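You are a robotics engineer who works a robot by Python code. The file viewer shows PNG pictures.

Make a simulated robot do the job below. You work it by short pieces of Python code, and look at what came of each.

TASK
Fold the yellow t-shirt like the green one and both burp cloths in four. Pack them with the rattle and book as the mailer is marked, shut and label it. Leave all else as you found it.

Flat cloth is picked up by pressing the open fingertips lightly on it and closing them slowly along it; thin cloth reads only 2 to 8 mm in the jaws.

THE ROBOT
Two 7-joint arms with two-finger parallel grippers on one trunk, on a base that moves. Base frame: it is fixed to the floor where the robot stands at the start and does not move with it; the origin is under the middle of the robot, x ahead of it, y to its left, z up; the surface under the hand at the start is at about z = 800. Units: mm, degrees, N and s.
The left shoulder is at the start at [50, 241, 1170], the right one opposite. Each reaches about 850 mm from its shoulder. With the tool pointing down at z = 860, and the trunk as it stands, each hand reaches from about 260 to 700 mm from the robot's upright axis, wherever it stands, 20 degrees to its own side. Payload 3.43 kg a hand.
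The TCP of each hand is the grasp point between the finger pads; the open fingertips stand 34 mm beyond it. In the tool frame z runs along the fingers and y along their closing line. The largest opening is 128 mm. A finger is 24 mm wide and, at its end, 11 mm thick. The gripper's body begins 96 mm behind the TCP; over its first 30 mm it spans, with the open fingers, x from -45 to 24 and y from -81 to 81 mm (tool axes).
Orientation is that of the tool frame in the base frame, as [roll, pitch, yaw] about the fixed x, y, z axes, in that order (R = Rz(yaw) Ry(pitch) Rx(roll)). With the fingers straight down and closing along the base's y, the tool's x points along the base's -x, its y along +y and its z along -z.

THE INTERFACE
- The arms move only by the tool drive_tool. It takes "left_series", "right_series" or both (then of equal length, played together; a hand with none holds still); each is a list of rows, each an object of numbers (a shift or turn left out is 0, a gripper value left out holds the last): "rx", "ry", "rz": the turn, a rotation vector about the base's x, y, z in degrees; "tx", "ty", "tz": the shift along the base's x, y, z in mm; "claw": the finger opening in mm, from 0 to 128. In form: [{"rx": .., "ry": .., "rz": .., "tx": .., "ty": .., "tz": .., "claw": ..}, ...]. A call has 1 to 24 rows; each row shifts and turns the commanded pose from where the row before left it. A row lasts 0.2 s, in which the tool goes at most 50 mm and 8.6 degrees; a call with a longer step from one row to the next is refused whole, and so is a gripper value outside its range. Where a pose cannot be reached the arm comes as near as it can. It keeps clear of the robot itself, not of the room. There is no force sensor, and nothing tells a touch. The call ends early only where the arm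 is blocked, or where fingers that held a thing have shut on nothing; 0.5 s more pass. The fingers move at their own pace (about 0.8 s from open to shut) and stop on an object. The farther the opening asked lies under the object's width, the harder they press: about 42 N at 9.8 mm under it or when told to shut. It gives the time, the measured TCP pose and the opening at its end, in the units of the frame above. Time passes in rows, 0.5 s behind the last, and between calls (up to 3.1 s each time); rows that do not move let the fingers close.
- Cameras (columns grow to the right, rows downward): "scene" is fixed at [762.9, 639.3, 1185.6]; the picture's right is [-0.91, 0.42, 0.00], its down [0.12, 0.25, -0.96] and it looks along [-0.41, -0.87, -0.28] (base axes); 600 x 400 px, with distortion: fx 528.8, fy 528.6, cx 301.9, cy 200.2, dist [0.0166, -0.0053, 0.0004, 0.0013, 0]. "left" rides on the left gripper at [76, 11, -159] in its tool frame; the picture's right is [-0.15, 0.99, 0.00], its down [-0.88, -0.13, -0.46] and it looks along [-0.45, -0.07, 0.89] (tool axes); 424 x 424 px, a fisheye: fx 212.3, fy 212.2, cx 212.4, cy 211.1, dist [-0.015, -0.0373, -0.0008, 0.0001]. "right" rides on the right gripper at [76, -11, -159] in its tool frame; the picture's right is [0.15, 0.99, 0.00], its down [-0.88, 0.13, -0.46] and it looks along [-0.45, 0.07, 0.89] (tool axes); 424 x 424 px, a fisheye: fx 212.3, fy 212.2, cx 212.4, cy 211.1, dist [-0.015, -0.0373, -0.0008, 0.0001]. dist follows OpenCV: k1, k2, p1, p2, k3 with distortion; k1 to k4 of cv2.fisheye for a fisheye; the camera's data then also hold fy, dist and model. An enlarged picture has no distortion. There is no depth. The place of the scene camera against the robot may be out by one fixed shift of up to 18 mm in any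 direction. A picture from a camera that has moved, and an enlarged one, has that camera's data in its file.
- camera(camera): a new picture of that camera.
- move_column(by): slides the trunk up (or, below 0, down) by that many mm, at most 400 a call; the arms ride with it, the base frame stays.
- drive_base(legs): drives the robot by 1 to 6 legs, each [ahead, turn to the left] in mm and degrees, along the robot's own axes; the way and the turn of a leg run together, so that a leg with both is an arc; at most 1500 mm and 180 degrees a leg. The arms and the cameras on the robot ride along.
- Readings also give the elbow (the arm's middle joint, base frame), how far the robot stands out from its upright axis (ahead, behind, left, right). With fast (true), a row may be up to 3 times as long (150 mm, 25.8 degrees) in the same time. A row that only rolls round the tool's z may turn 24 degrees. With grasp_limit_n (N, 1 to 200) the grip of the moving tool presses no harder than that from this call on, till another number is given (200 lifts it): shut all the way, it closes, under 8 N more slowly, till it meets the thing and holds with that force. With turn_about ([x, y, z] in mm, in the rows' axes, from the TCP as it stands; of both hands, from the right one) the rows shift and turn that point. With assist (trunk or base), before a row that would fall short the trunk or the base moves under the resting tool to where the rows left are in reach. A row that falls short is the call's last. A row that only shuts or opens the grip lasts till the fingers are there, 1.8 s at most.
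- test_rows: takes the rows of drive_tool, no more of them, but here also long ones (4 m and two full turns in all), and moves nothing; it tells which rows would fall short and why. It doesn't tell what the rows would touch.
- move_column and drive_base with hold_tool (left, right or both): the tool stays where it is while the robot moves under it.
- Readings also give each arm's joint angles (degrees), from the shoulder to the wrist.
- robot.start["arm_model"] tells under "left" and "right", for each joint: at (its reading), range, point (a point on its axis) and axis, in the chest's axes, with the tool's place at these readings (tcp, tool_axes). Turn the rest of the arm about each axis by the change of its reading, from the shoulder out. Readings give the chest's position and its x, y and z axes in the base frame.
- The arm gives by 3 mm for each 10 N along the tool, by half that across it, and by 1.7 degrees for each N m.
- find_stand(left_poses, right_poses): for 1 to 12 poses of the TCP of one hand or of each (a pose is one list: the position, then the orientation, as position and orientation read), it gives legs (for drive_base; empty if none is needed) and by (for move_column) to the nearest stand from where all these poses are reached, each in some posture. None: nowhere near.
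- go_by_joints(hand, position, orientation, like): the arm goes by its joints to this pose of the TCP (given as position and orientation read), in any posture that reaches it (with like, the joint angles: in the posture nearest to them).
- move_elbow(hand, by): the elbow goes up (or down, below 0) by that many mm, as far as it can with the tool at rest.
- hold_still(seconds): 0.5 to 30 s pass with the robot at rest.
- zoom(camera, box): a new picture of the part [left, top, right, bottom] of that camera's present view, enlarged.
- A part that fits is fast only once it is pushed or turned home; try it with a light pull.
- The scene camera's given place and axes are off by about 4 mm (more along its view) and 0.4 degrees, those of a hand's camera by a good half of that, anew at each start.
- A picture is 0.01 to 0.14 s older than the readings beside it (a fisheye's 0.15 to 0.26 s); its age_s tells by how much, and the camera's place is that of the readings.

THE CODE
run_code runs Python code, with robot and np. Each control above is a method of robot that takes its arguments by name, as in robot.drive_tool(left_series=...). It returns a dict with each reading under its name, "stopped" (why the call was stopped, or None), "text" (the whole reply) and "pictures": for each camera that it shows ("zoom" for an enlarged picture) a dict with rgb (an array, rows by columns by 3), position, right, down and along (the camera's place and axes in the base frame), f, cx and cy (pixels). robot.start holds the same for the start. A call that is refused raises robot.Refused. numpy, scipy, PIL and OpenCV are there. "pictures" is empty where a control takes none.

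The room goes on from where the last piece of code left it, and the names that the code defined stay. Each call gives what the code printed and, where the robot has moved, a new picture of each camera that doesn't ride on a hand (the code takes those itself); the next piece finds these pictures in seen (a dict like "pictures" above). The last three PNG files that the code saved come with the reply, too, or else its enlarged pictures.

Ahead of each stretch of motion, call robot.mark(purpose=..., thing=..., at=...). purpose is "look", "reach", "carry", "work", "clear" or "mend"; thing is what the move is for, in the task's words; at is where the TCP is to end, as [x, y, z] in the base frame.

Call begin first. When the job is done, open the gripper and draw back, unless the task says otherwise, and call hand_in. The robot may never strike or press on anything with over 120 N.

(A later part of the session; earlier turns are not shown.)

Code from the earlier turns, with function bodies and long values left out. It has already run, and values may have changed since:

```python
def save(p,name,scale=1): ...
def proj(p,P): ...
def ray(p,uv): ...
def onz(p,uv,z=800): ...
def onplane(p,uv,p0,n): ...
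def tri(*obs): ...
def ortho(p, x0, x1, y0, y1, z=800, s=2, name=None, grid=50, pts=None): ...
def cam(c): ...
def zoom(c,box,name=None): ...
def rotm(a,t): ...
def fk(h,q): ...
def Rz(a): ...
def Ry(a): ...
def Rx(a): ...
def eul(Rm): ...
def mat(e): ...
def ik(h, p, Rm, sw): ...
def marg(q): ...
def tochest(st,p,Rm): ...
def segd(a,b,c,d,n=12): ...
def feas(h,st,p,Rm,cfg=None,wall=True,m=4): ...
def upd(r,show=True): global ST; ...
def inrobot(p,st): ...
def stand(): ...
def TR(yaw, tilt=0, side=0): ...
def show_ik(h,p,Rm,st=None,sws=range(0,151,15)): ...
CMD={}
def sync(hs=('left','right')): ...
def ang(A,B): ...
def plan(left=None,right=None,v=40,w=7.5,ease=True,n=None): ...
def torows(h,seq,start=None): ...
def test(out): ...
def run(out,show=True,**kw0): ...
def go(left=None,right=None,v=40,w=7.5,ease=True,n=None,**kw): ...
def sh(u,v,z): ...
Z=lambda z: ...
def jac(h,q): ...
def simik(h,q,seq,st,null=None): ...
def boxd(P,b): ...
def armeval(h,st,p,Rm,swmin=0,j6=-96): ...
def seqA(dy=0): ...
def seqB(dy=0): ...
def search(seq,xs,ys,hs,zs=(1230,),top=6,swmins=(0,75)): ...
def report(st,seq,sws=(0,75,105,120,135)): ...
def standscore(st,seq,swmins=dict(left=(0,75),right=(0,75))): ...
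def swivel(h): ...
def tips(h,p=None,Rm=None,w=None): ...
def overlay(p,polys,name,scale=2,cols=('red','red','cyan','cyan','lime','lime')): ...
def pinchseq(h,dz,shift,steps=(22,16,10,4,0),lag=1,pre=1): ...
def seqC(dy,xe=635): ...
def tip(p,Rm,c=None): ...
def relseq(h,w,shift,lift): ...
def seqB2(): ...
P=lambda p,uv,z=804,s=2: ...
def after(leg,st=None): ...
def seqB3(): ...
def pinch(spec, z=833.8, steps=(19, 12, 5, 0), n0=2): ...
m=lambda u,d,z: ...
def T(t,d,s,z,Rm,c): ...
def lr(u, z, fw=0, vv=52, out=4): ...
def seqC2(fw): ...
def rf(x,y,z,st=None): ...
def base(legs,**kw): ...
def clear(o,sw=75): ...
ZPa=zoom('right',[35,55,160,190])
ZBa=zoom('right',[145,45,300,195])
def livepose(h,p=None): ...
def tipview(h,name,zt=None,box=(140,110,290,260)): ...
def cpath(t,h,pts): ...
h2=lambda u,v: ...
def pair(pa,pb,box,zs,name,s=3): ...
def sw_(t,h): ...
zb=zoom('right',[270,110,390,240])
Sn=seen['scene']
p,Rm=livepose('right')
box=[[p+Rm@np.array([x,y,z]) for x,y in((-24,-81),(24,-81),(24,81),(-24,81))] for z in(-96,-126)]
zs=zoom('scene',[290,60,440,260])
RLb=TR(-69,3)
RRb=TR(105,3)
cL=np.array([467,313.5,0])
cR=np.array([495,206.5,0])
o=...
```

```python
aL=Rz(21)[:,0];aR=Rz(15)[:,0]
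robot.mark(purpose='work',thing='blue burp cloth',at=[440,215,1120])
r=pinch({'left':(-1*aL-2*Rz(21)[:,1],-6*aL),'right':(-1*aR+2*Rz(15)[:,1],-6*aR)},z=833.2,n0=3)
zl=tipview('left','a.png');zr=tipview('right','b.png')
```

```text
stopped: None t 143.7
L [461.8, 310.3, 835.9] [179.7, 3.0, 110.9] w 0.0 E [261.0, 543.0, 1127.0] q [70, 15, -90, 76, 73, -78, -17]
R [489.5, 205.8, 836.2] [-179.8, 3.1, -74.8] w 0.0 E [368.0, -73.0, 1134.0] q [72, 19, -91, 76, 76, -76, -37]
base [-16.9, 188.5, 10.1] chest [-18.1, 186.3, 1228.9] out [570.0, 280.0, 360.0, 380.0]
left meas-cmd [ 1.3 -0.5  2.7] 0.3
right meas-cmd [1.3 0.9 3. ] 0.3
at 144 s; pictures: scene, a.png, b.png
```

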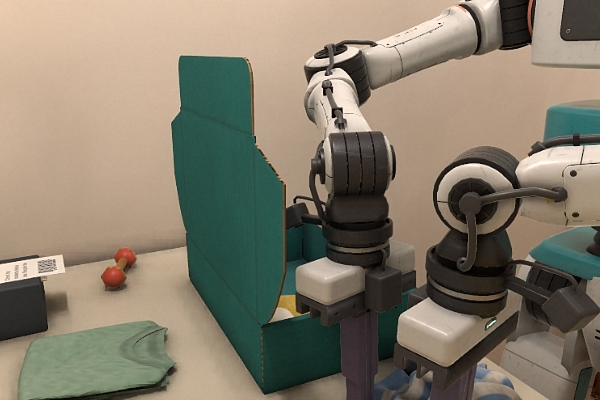

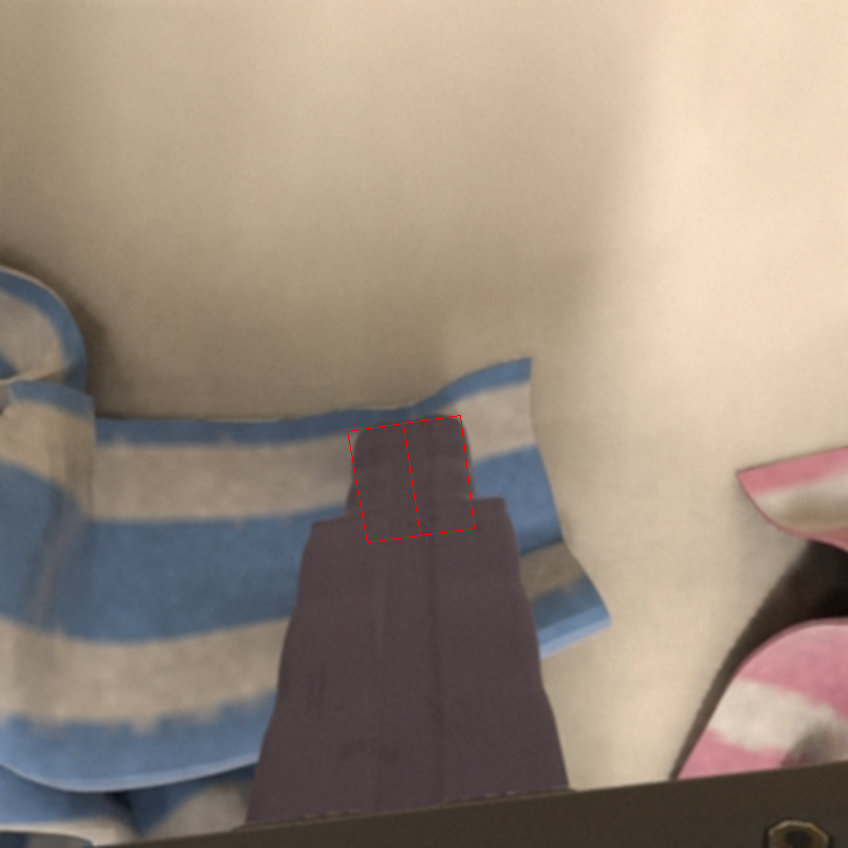

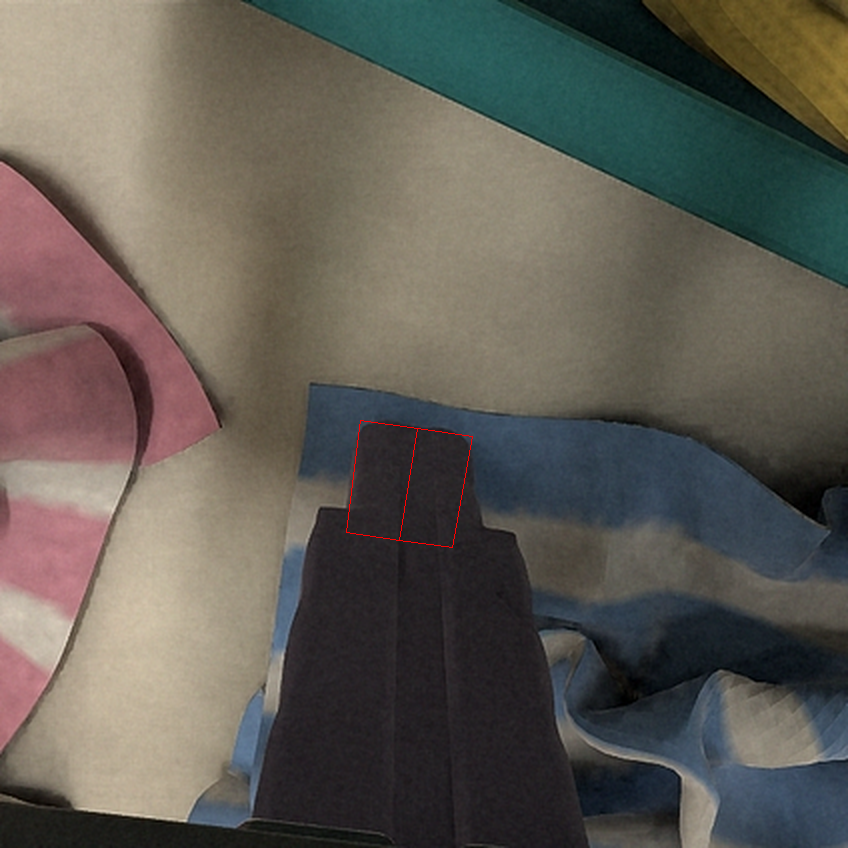

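```python
Dc=P(zl,(531,358),801.3);Cc=P(zr,(311,383),801.3);print(Dc,Cc,P(zl,(560,545),801.3),P(zl,(200,418),801.3),P(zr,(290,540),801.3),P(zr,(620,422),801.3))
robot.mark(purpose='mend',thing='blue burp cloth',at=[481,200,835])
aL=Rz(19)[:,0];bL=Rz(19)[:,1];aR=Rz(15)[:,0];bR=Rz(15)[:,1]
cL=Dc*[1,1,0]-34*aL-14*bL;cR=Cc*[1,1,0]-34*aR+14*bR
RLb=TR(-71,0);RRb=TR(105,0)
tl=CMD['left'][0]+34*CMD['left'][1][:,2];tr=CMD['right'][0]+34*CMD['right'][1][:,2]
def reseq(t,c,R0,R1,w):
    return [tip(t*[1,1,0]+Z(808),R0,0),tip((t+c)/2*[1,1,0]+Z(814),R1,w),tip(c+Z(815),R1,w),tip(c+Z(814),R1,w),tip(c+Z(812),R1,w)]
o={'left':reseq(tl,cL,CMD['left'][1],RLb,50),'right':reseq(tr,cR,CMD['right'][1],RRb,50)}
if test(o):
    run(o);zl=tipview('left','a.png',801.2);zr=tipview('right','b.png',801.2)
```

```text
[480.6 337.5 801.3] [513.9 195.8 801.3] [497.4 300.5 801.3] [421.6 312.5 801.3] [505.8 229.  801.3] [456.4 179.  801.3]
5 rows: every row is in reach
stopped: None t 145.2
L [453.1, 313.5, 845.7] [-179.9, -0.1, 109.0] w 50.2 E [264.0, 541.0, 1133.0] q [72, 15, -91, 77, 74, -81, -17]
R [478.0, 200.8, 846.4] [179.9, -0.2, -74.8] w 50.6 E [370.0, -73.0, 1140.0] q [73, 19, -92, 80, 75, -80, -33]
base [-16.9, 188.5, 10.1] chest [-17.5, 186.3, 1228.8] out [560.0, 280.0, 360.0, 380.0]
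left meas-cmd [ 0.1  0.3 -0.3] 0.1
right meas-cmd [0.6 0.3 0.4] 0.3
at 145 s; pictures: scene, a.png, b.png
```

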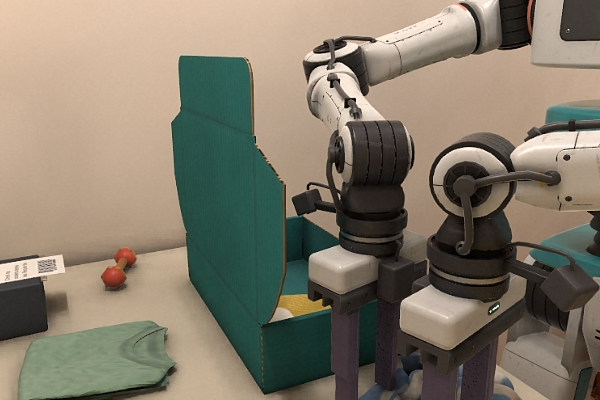

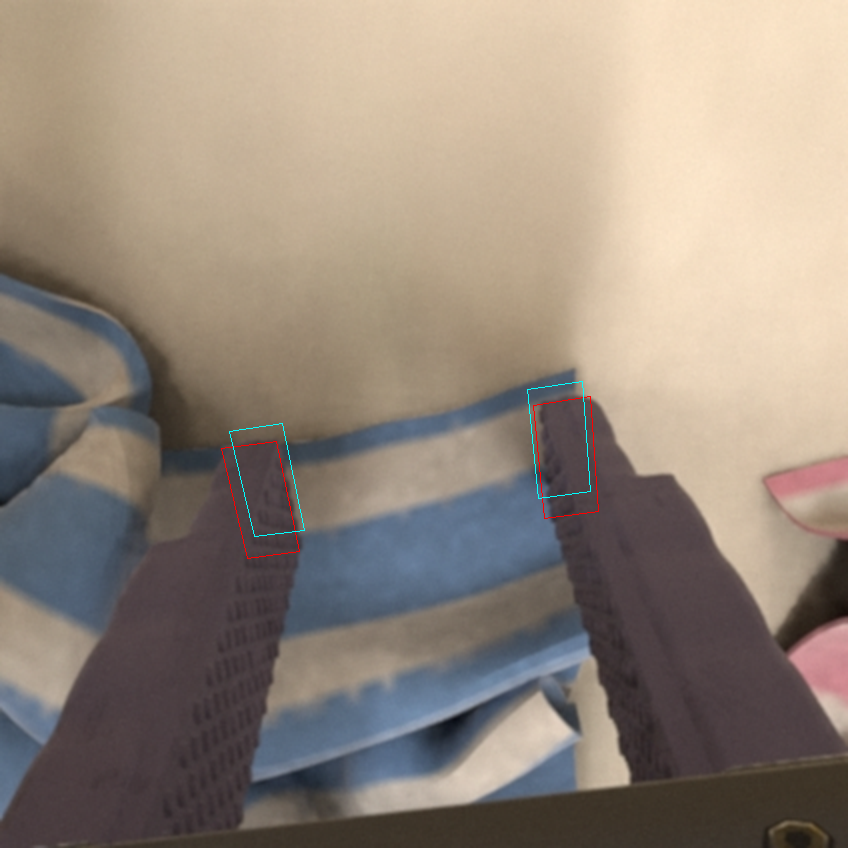

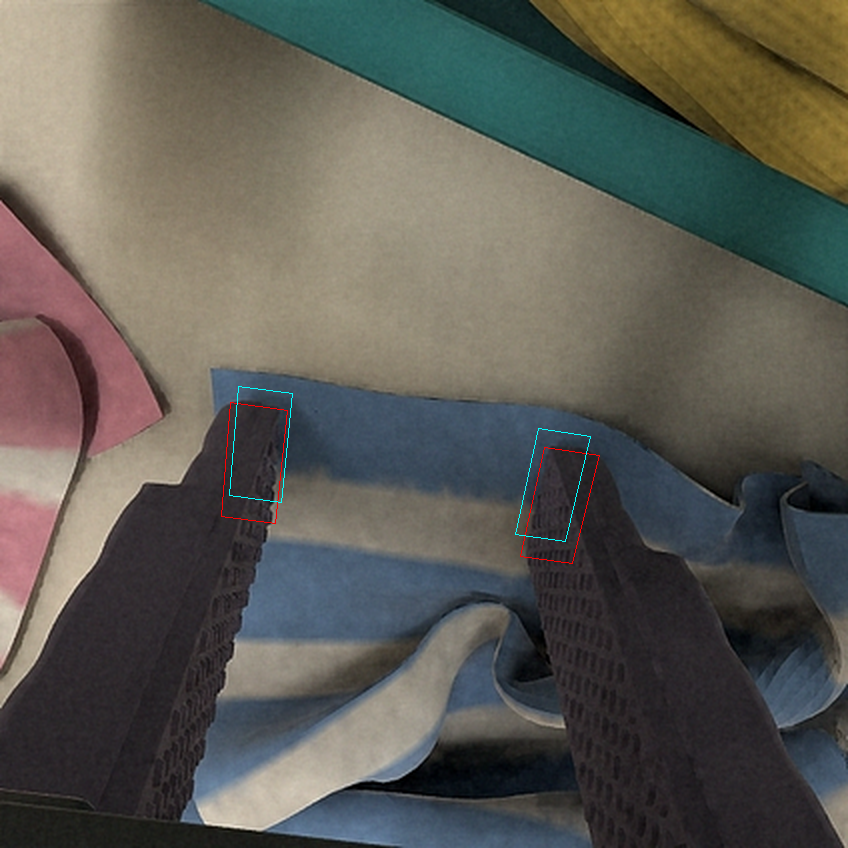

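```python
r=pinch({'left':(-5*bL,[0,0,0]),'right':(6*aR,[0,0,0])},z=834.0,steps=(45,40,35,30),n0=2)
zl=tipview('left','a.png');zr=tipview('right','b.png')
```

```text
stopped: None t 162.1
L [454.7, 307.7, 835.6] [179.9, 0.0, 109.0] w 30.4 E [266.0, 534.0, 1131.0] q [72, 13, -92, 76, 74, -80, -17]
R [483.4, 202.5, 835.8] [180.0, 0.2, -74.7] w 29.8 E [369.0, -69.0, 1135.0] q [72, 18, -92, 77, 75, -79, -35]
base [-16.9, 188.5, 10.1] chest [-18.1, 186.3, 1228.8] out [560.0, 280.0, 350.0, 380.0]
left meas-cmd [ 0.1 -0.8  1.6] 0.1
right meas-cmd [0.2 0.4 1.8] 0.4
at 162 s; pictures: scene, a.png, b.png
```

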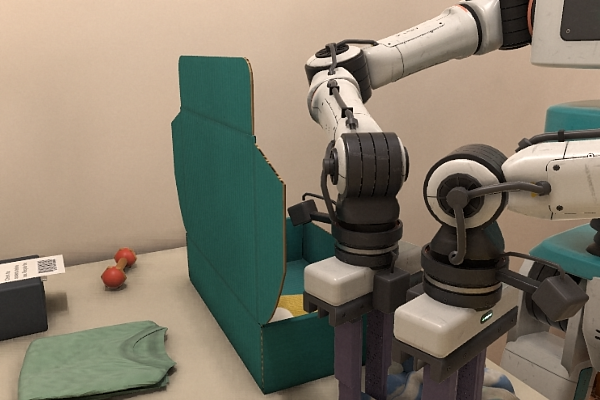

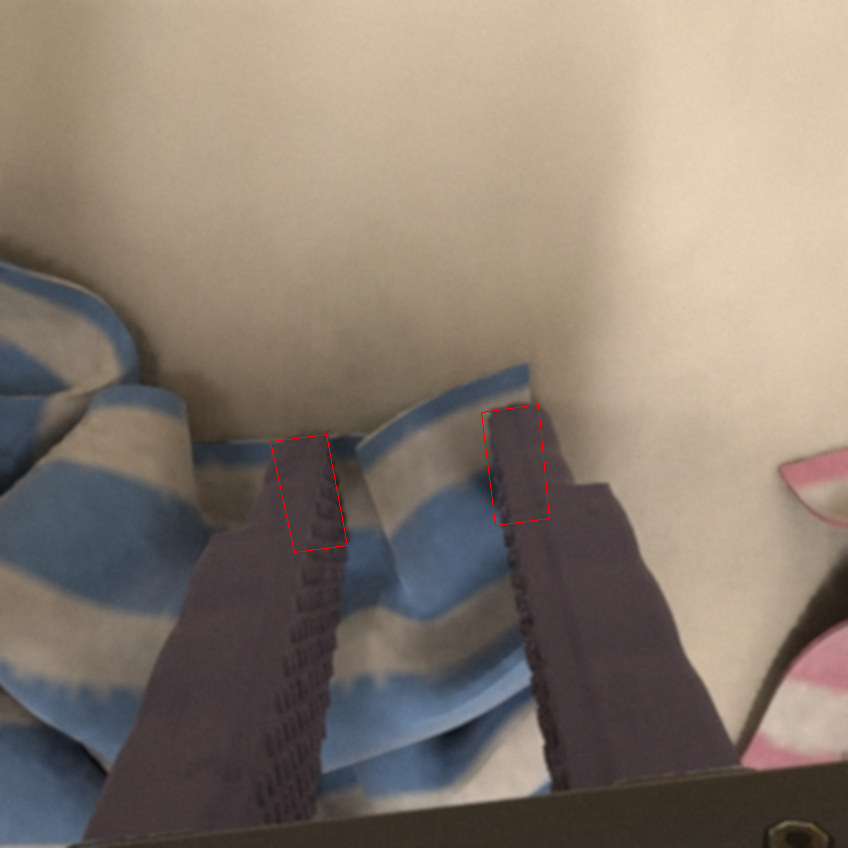

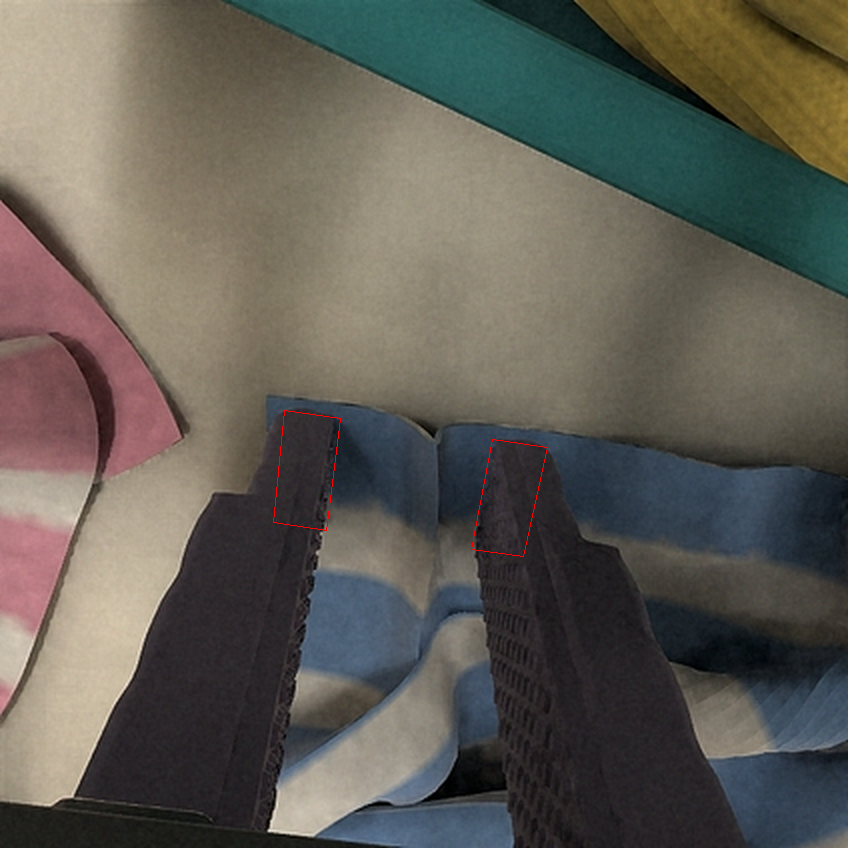

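```python
def shut(hs,steps=(23,16,9,0,0,0),dz=-0.1):
    o={h:[(CMD[h][0]+Z(dz*(i+1)),CMD[h][1],w_) for i,w_ in enumerate(steps)] for h in hs};return run(o)
r=shut(('left','right'))
zl=tipview('left','a.png');zr=tipview('right','b.png')
```

```text
stopped: None t 169.8
L [455.2, 307.6, 835.6] [-179.9, 0.0, 108.9] w 2.6 E [266.0, 534.0, 1131.0] q [72, 13, -92, 75, 74, -80, -17]
R [483.9, 202.3, 836.1] [-179.8, 0.1, -74.8] w 2.6 E [369.0, -69.0, 1135.0] q [72, 18, -92, 77, 75, -79, -34]
base [-16.9, 188.5, 10.1] chest [-18.1, 186.3, 1228.8] out [560.0, 280.0, 350.0, 380.0]
left meas-cmd [ 0.6 -0.9  2.2] 0.1
right meas-cmd [0.7 0.2 2.7] 0.3
at 170 s; pictures: scene, a.png, b.png
```

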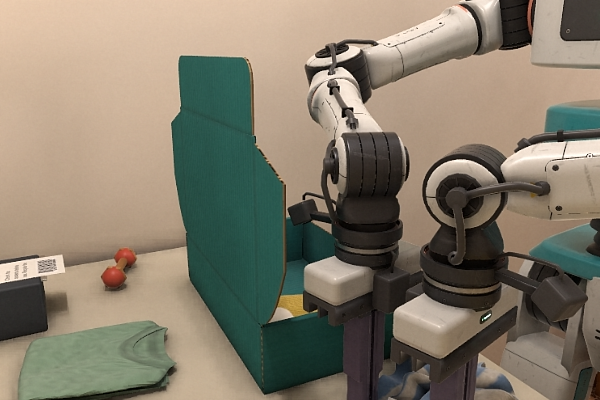

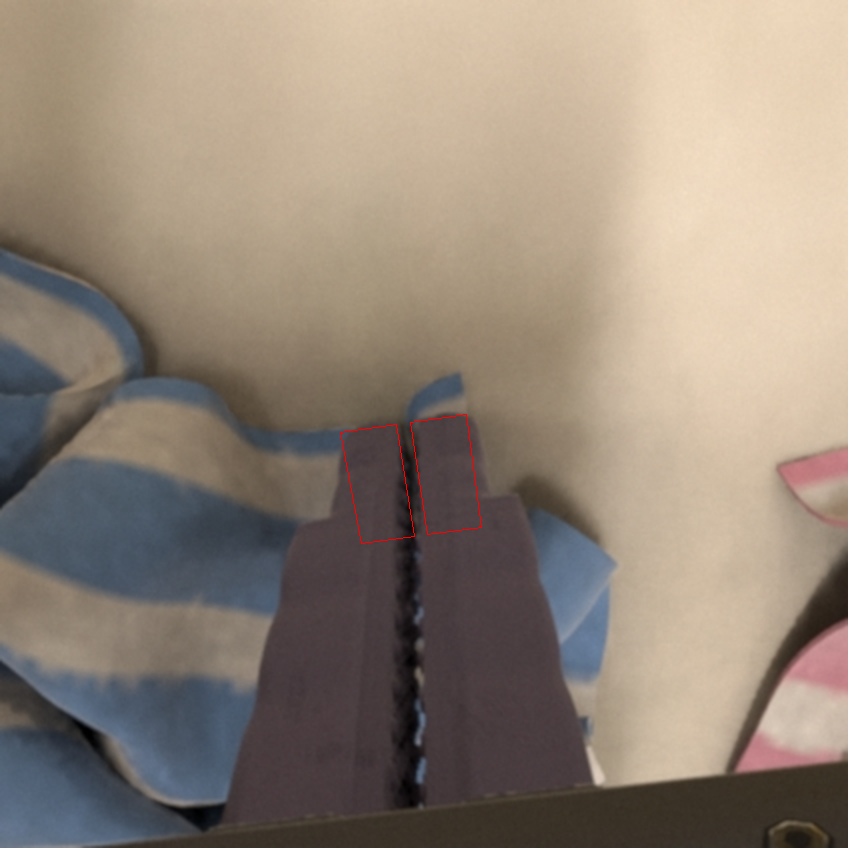

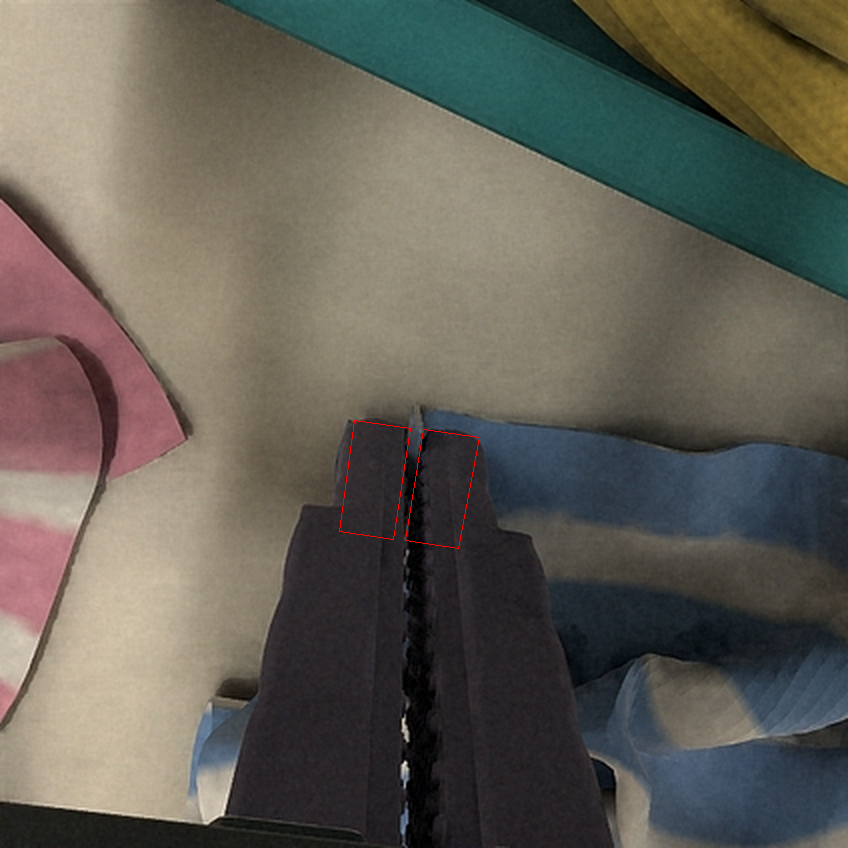

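```python
robot.mark(purpose='work',thing='blue burp cloth',at=[465,205,1075])
o=plan(left=[tip([455,315,830],TR(-73)),tip([455,360,920],TR(-82,0,2)),tip([462,392,1040],TR(-90,0,8))],
       right=[tip([481,202,830],TR(103)),tip([468,203,920],TR(96,0,-2)),tip([462,203,1040],TR(90,0,-8))],v=[22,36,40])
clear(o,75)
if test(o):
    run(o);zs=zoom('scene',[330,130,600,400]);save(zs,'a.png',2);Rb=cam('right');Lb=cam('left');save(Rb,'b.png',2);save(Lb,'c.png',2)
```

```text
left [94, 98, 113, 136, 163, 148, 135, 128, 125] flap
right [37, 42, 57, 70, 77, 90, 110, 135, 148] flap
9 rows: every row is in reach
stopped: None t 172.1
L [457.3, 392.5, 1074.2] [172.0, 0.1, 90.1] w 2.6 E [237.0, 619.0, 1246.0] q [93, 30, -80, 94, 87, -97, -37]
R [457.5, 202.8, 1074.0] [-171.9, 0.0, -89.9] w 2.6 E [380.0, -89.0, 1252.0] q [94, 22, -81, 97, 87, -100, -6]
base [-16.9, 188.5, 10.1] chest [-17.5, 186.3, 1227.8] out [560.0, 280.0, 450.0, 400.0]
left meas-cmd [0.  0.5 0.5] 0.1
right meas-cmd [ 0.2 -0.2  0.3] 0.1
at 173 s; pictures: scene, a.png, b.png, c.png
```

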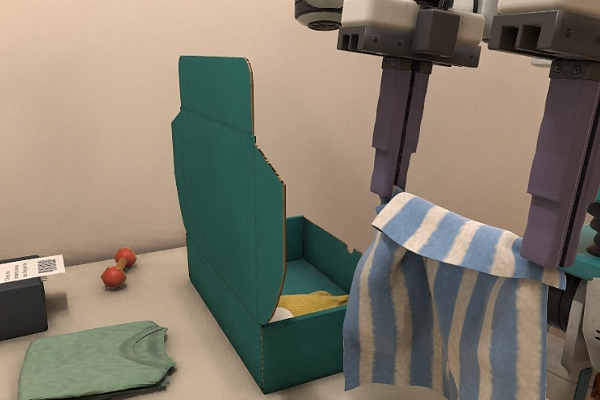

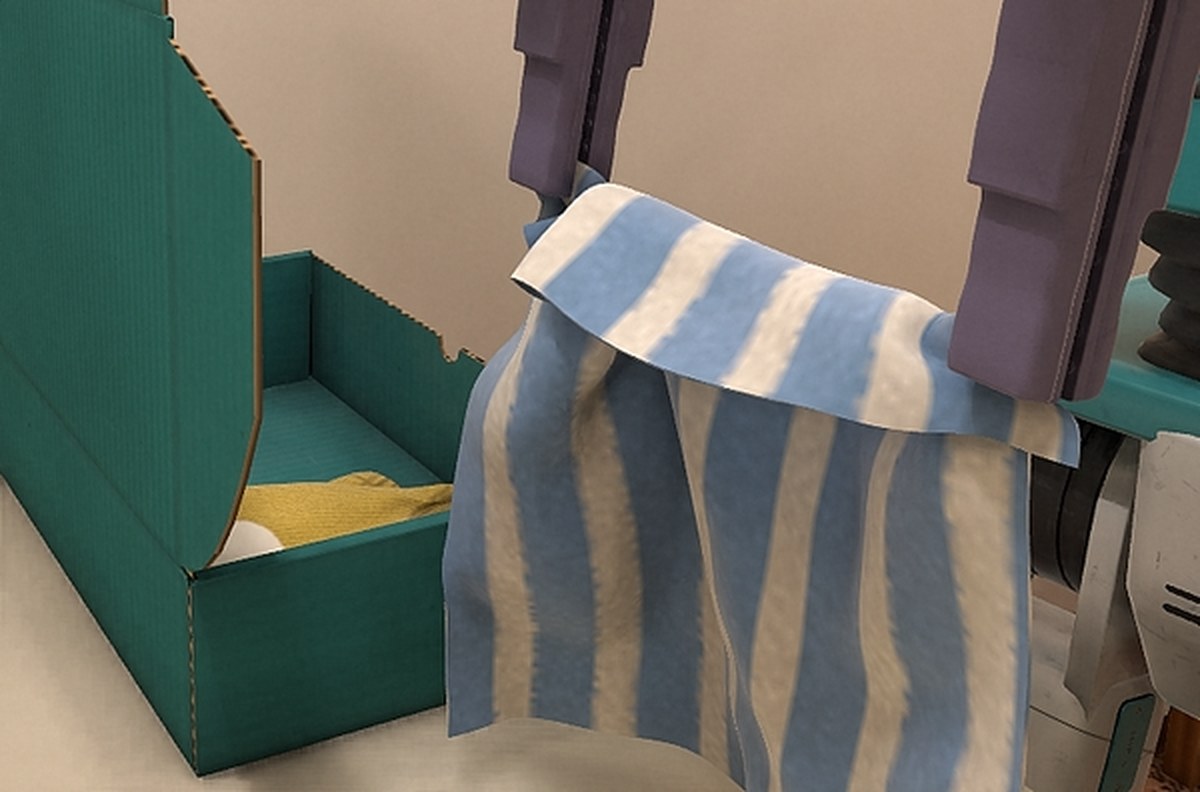

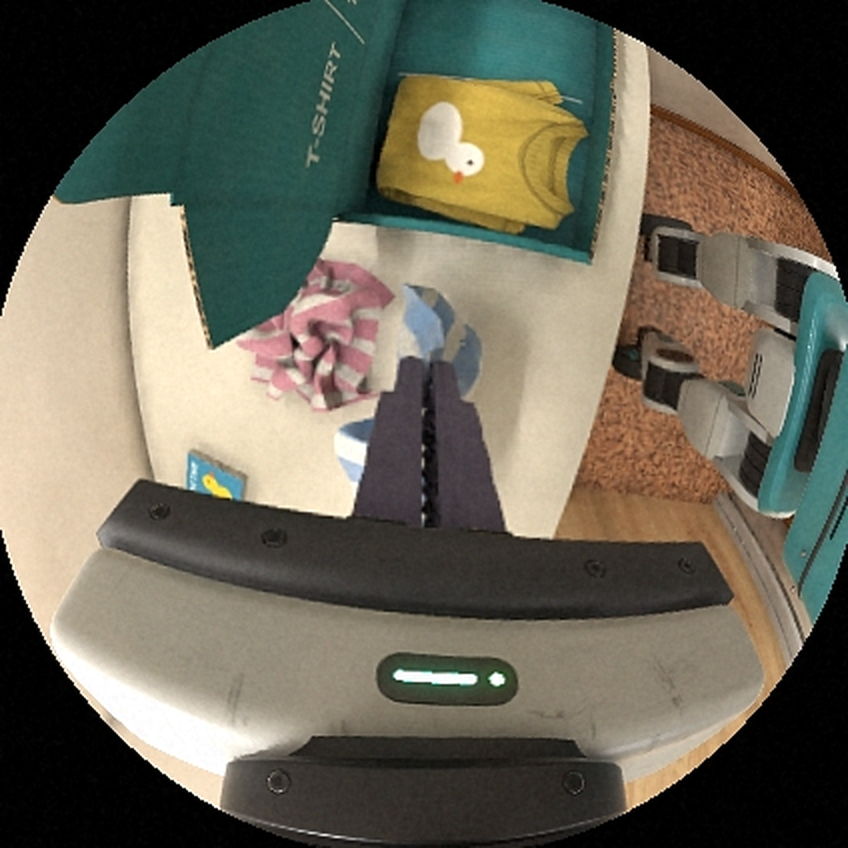

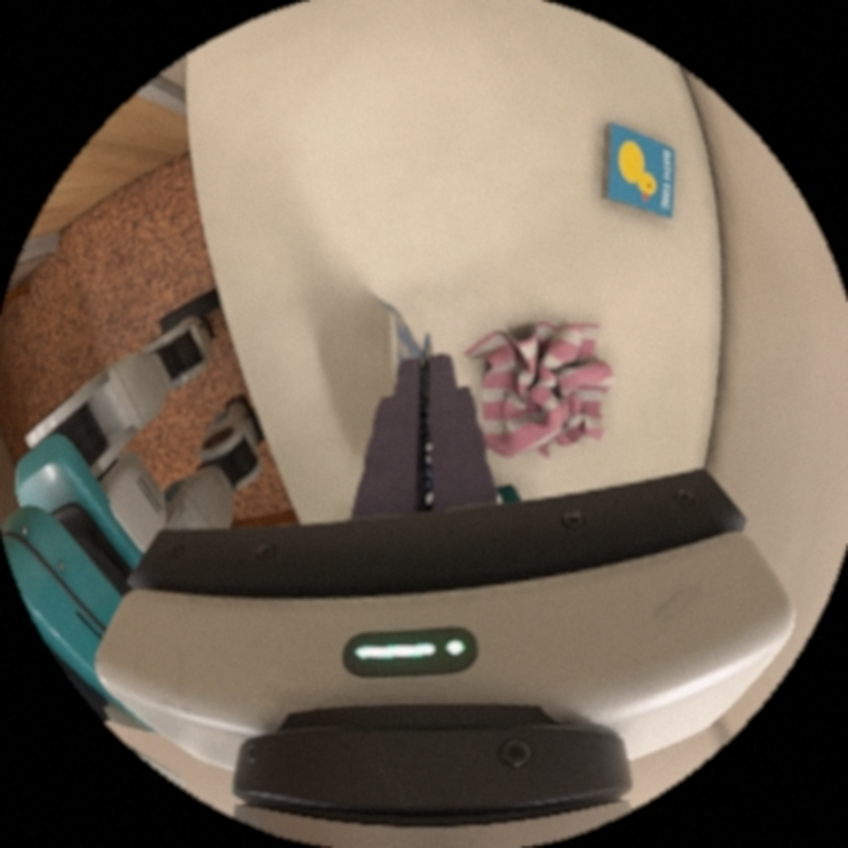

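```python
print('BR',tri((zs,h2(449,736)),(Rb,h2(403,286))))
print('BL ray',[onz(Lb,h2(374,292),z).round() for z in(830,845,860)])
z1=zoom('right',[185,130,255,200]);save(z1,'a.png',2)
z2=zoom('left',[170,125,240,195]);save(z2,'b.png',2)
ortho(Rb,340,600,-100,160,z=818,s=3.5,name='c.png',grid=25)
```

```text
BR (array([507.9, 195.4, 830.6]), array([9.2, 9.2]))
BL ray [array([446., 409., 830.]), array([446., 412., 845.]), array([446., 414., 860.])]
at 175 s; pictures: a.png, b.png, c.png
```

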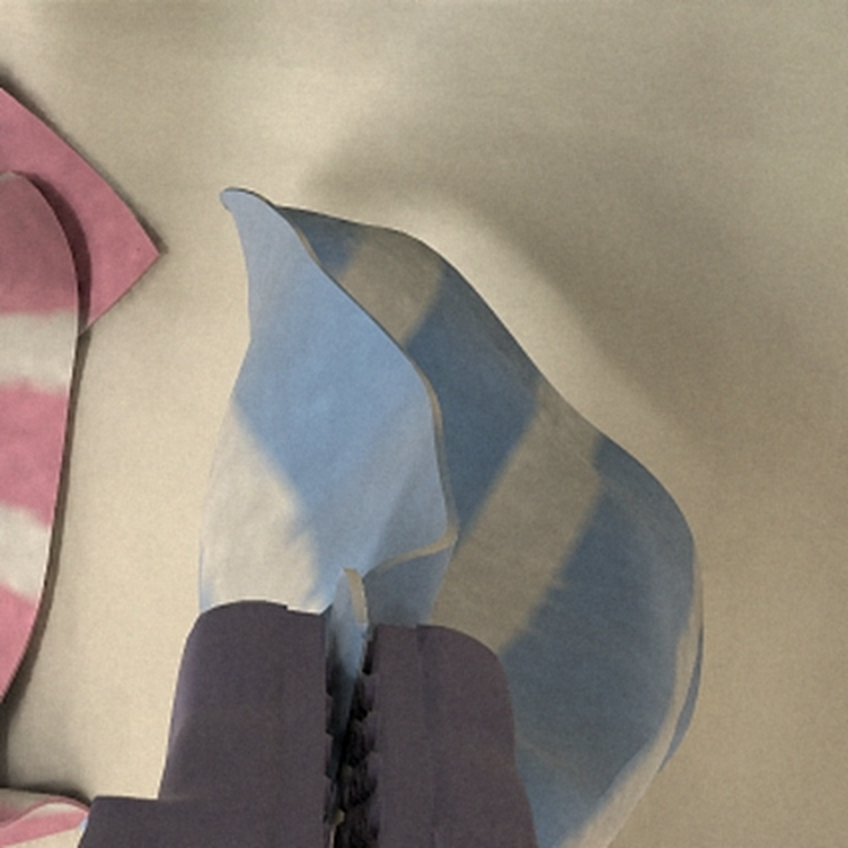

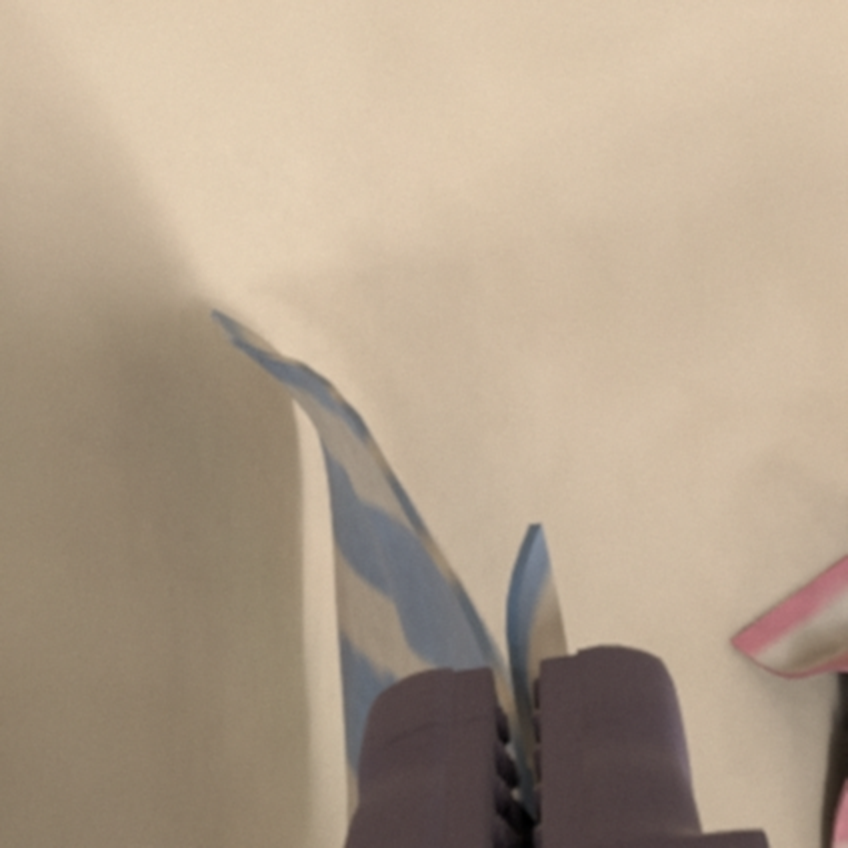

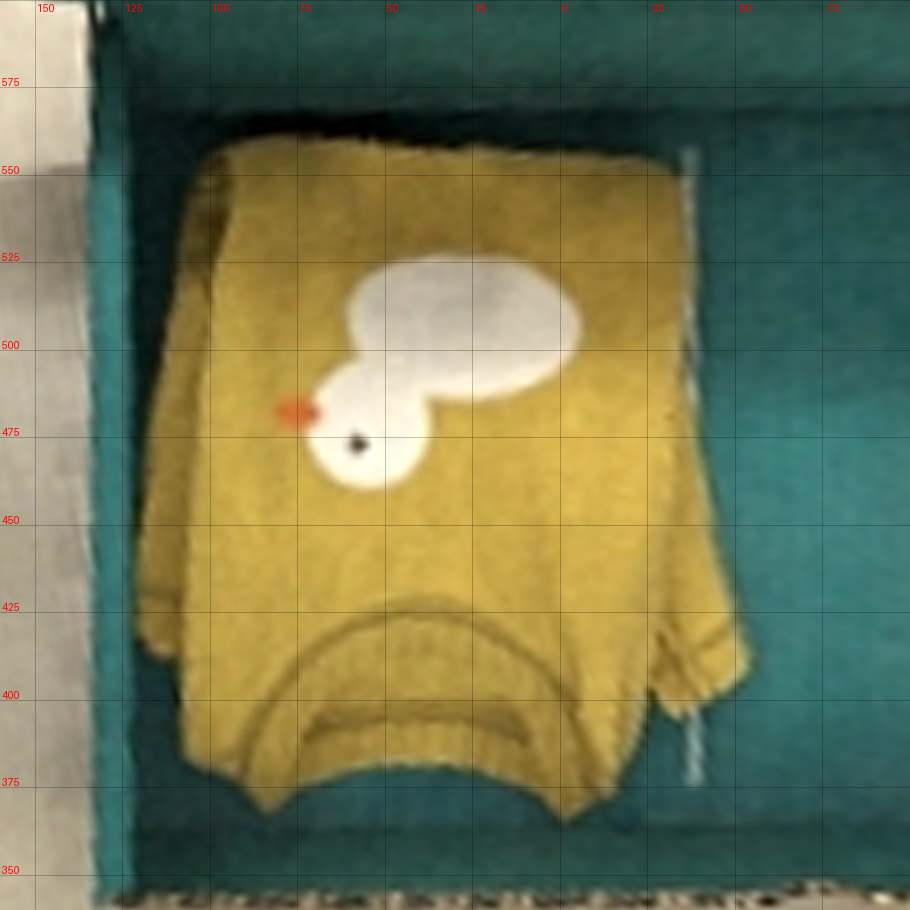

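```python
YL,YR=408,204
o=plan(left=[tip([445,YL,1005],TR(-90,0,6)),tip([388,YL,938],TR(-90,0,2)),tip([322,YL,876],TR(-90,0,0))],
       right=[tip([445,YR,1005],TR(90,0,-6)),tip([388,YR,938],TR(90,0,-2)),tip([322,YR,876],TR(90,0,0))],v=28)
clear(o,80)
if test(o):
    run(o);Rb=cam('right');Lb=cam('left');ortho(Rb,270,560,150,470,z=801.3,s=2.8,name='a.png',grid=25);ortho(Lb,270,560,150,470,z=801.3,s=2.8,name='b.png',grid=25);zs=zoom('scene',[380,260,600,400]);save(zs,'c.png',2)
```

```text
left [118, 107, 101, 94, 90, 84, 79, 74, 71] frame
right [143, 136, 130, 129, 128, 132, 134, 136, 137] lid
9 rows: every row is in reach
stopped: None t 177.6
L [321.9, 408.3, 910.0] [179.9, 0.2, 90.1] w 2.6 E [178.0, 672.0, 1169.0] q [76, 44, -90, 119, 76, -86, -25]
R [322.0, 204.5, 910.6] [-179.8, 0.0, -89.8] w 2.6 E [372.0, -92.0, 1156.0] q [76, 23, -92, 116, 75, -89, 13]
base [-16.9, 188.5, 10.1] chest [-17.5, 186.4, 1227.9] out [440.0, 280.0, 500.0, 400.0]
left meas-cmd [-0.1  0.3  0. ] 0.2
right meas-cmd [-0.   0.5  0.6] 0.3
at 178 s; pictures: scene, a.png, b.png, c.png
```

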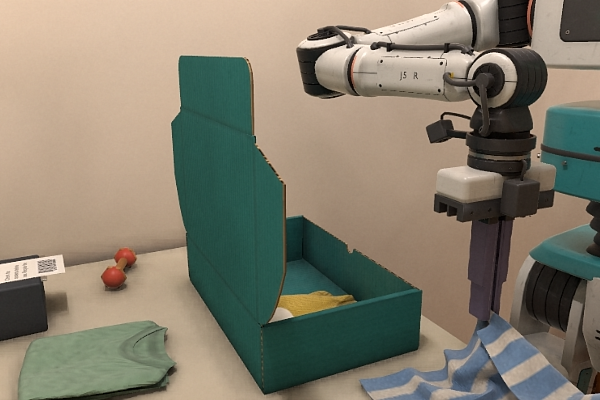

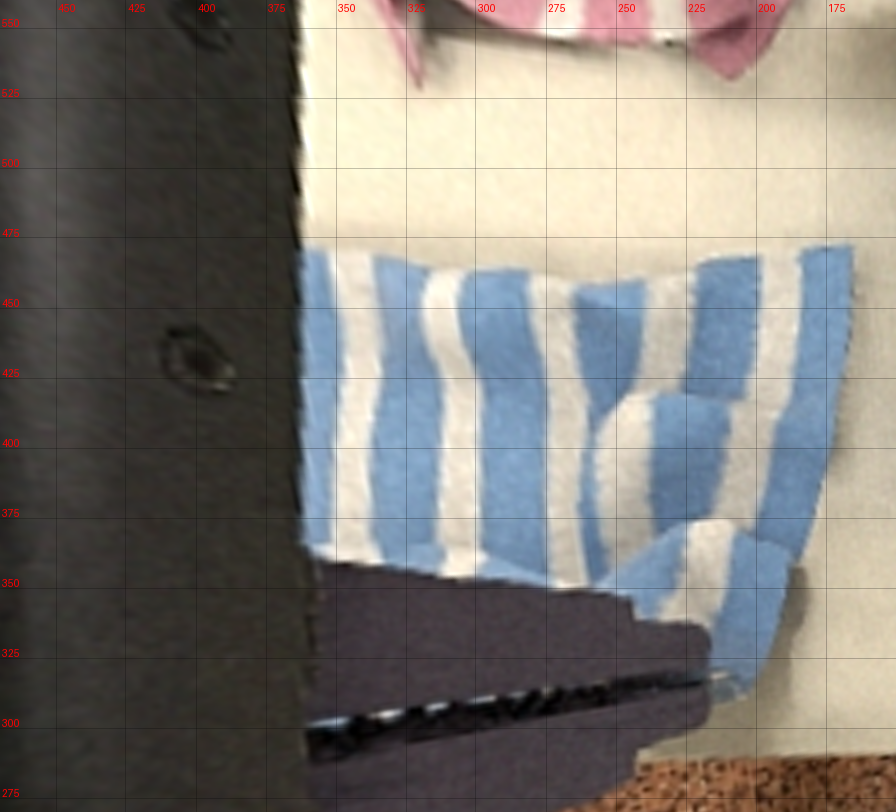

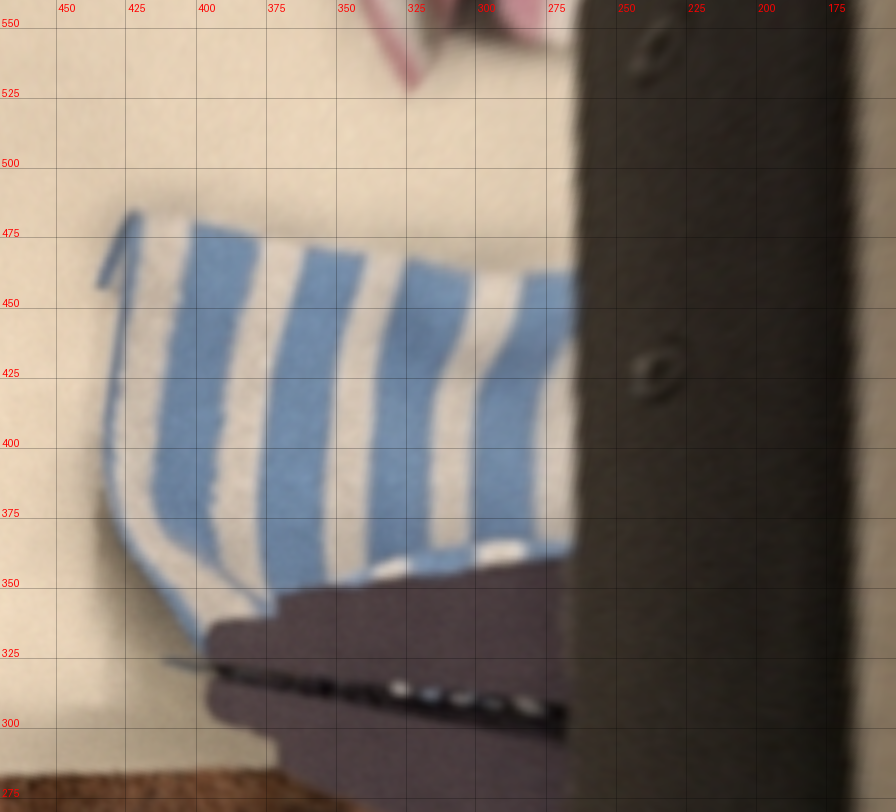

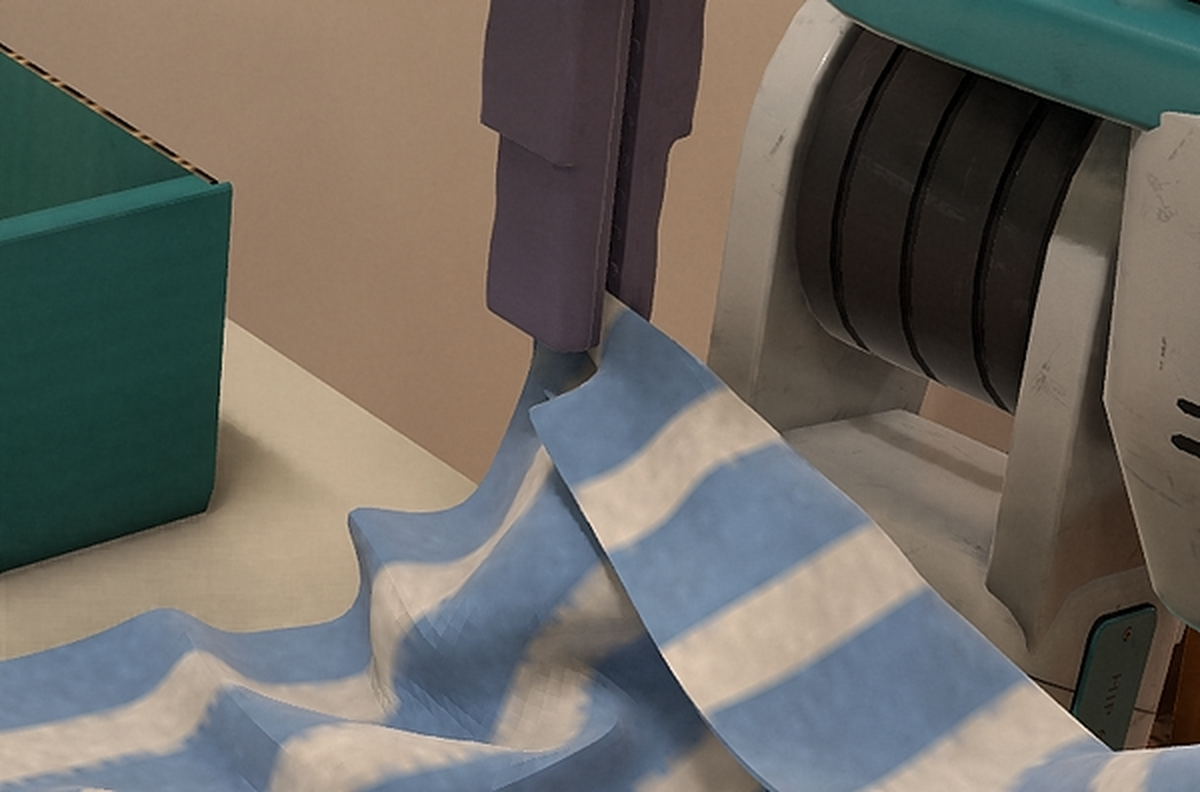

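```python
z1=zoom('left',[230,130,340,240]);save(z1,'a.png',2)
z2=zoom('right',[90,110,220,240]);save(z2,'b.png',2)
z3=zoom('left',[180,145,250,215]);save(z3,'c.png',2)
```

```text
at 178 s; pictures: a.png, b.png, c.png
```

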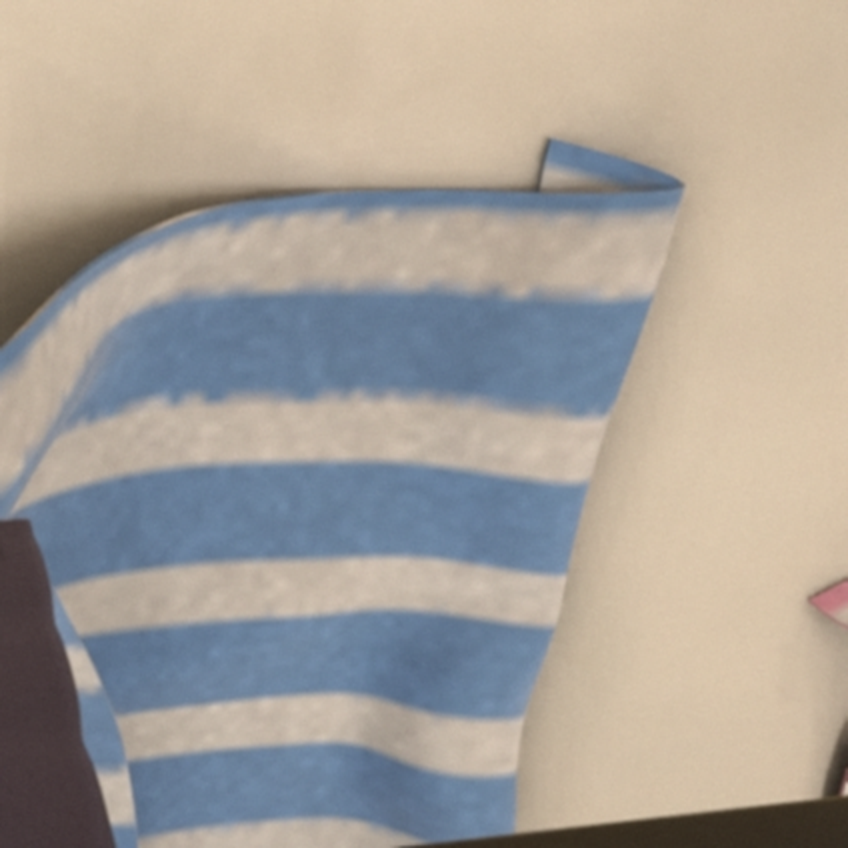

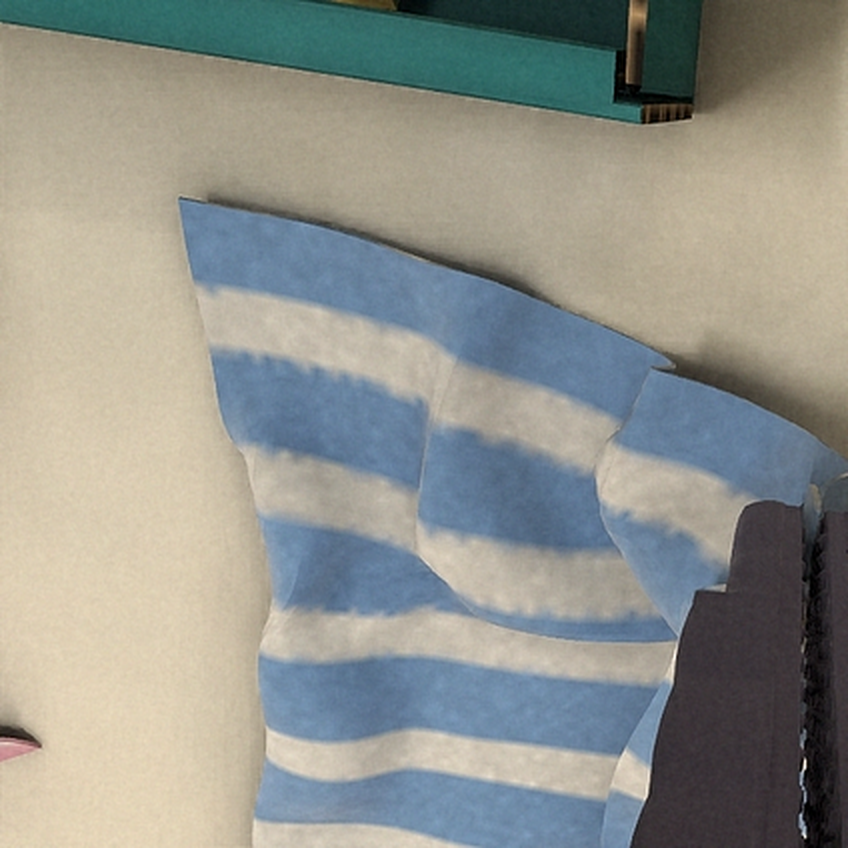

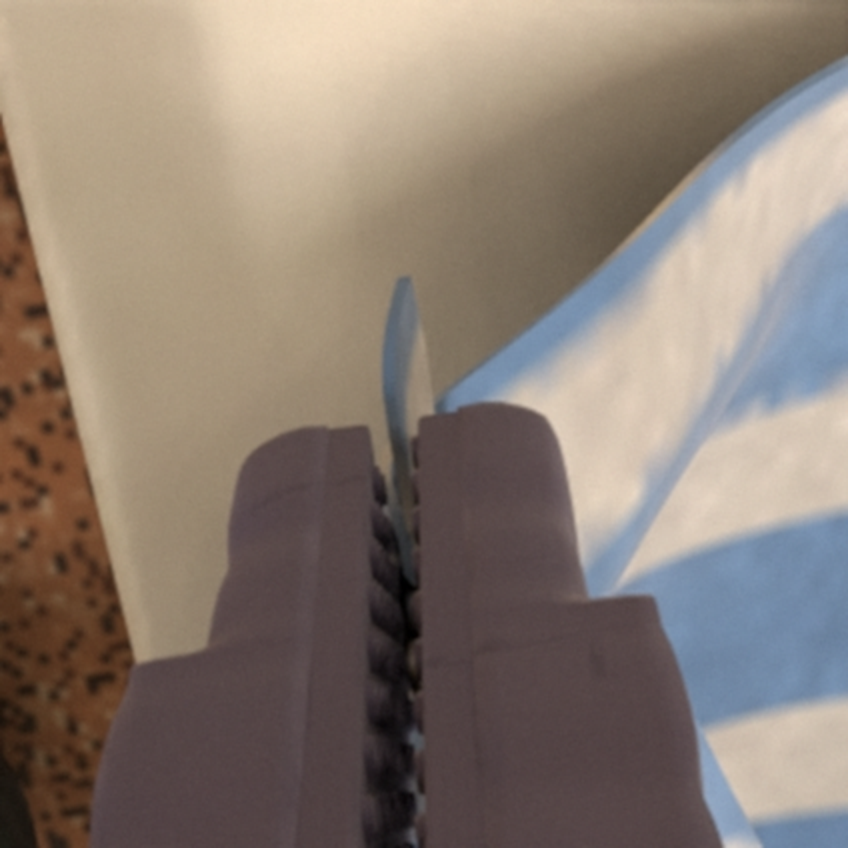

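```python
import inspect
S=cam('scene'); L=cam('left'); R_=cam('right')
save(S,'s.png',2); save(L,'l.png',2); save(R_,'r.png',2)
print(CMD)
```

```text
{'left': [array([322., 408., 910.]), array([[ 2.22044605e-16,  1.00000000e+00, -5.10968601e-18],
       [ 1.00000000e+00, -2.22044605e-16,  2.03147077e-19],
       [ 2.03147077e-19, -5.10968601e-18, -1.00000000e+00]]), 0], 'right': [array([322., 204., 910.]), array([[ 2.22044605e-16, -1.00000000e+00, -5.10968601e-18],
       [-1.00000000e+00, -2.22044605e-16, -2.03147077e-19],
       [ 2.03147077e-19,  5.10968601e-18, -1.00000000e+00]]), 0]}
at 178 s; pictures: s.png, l.png, r.png
```

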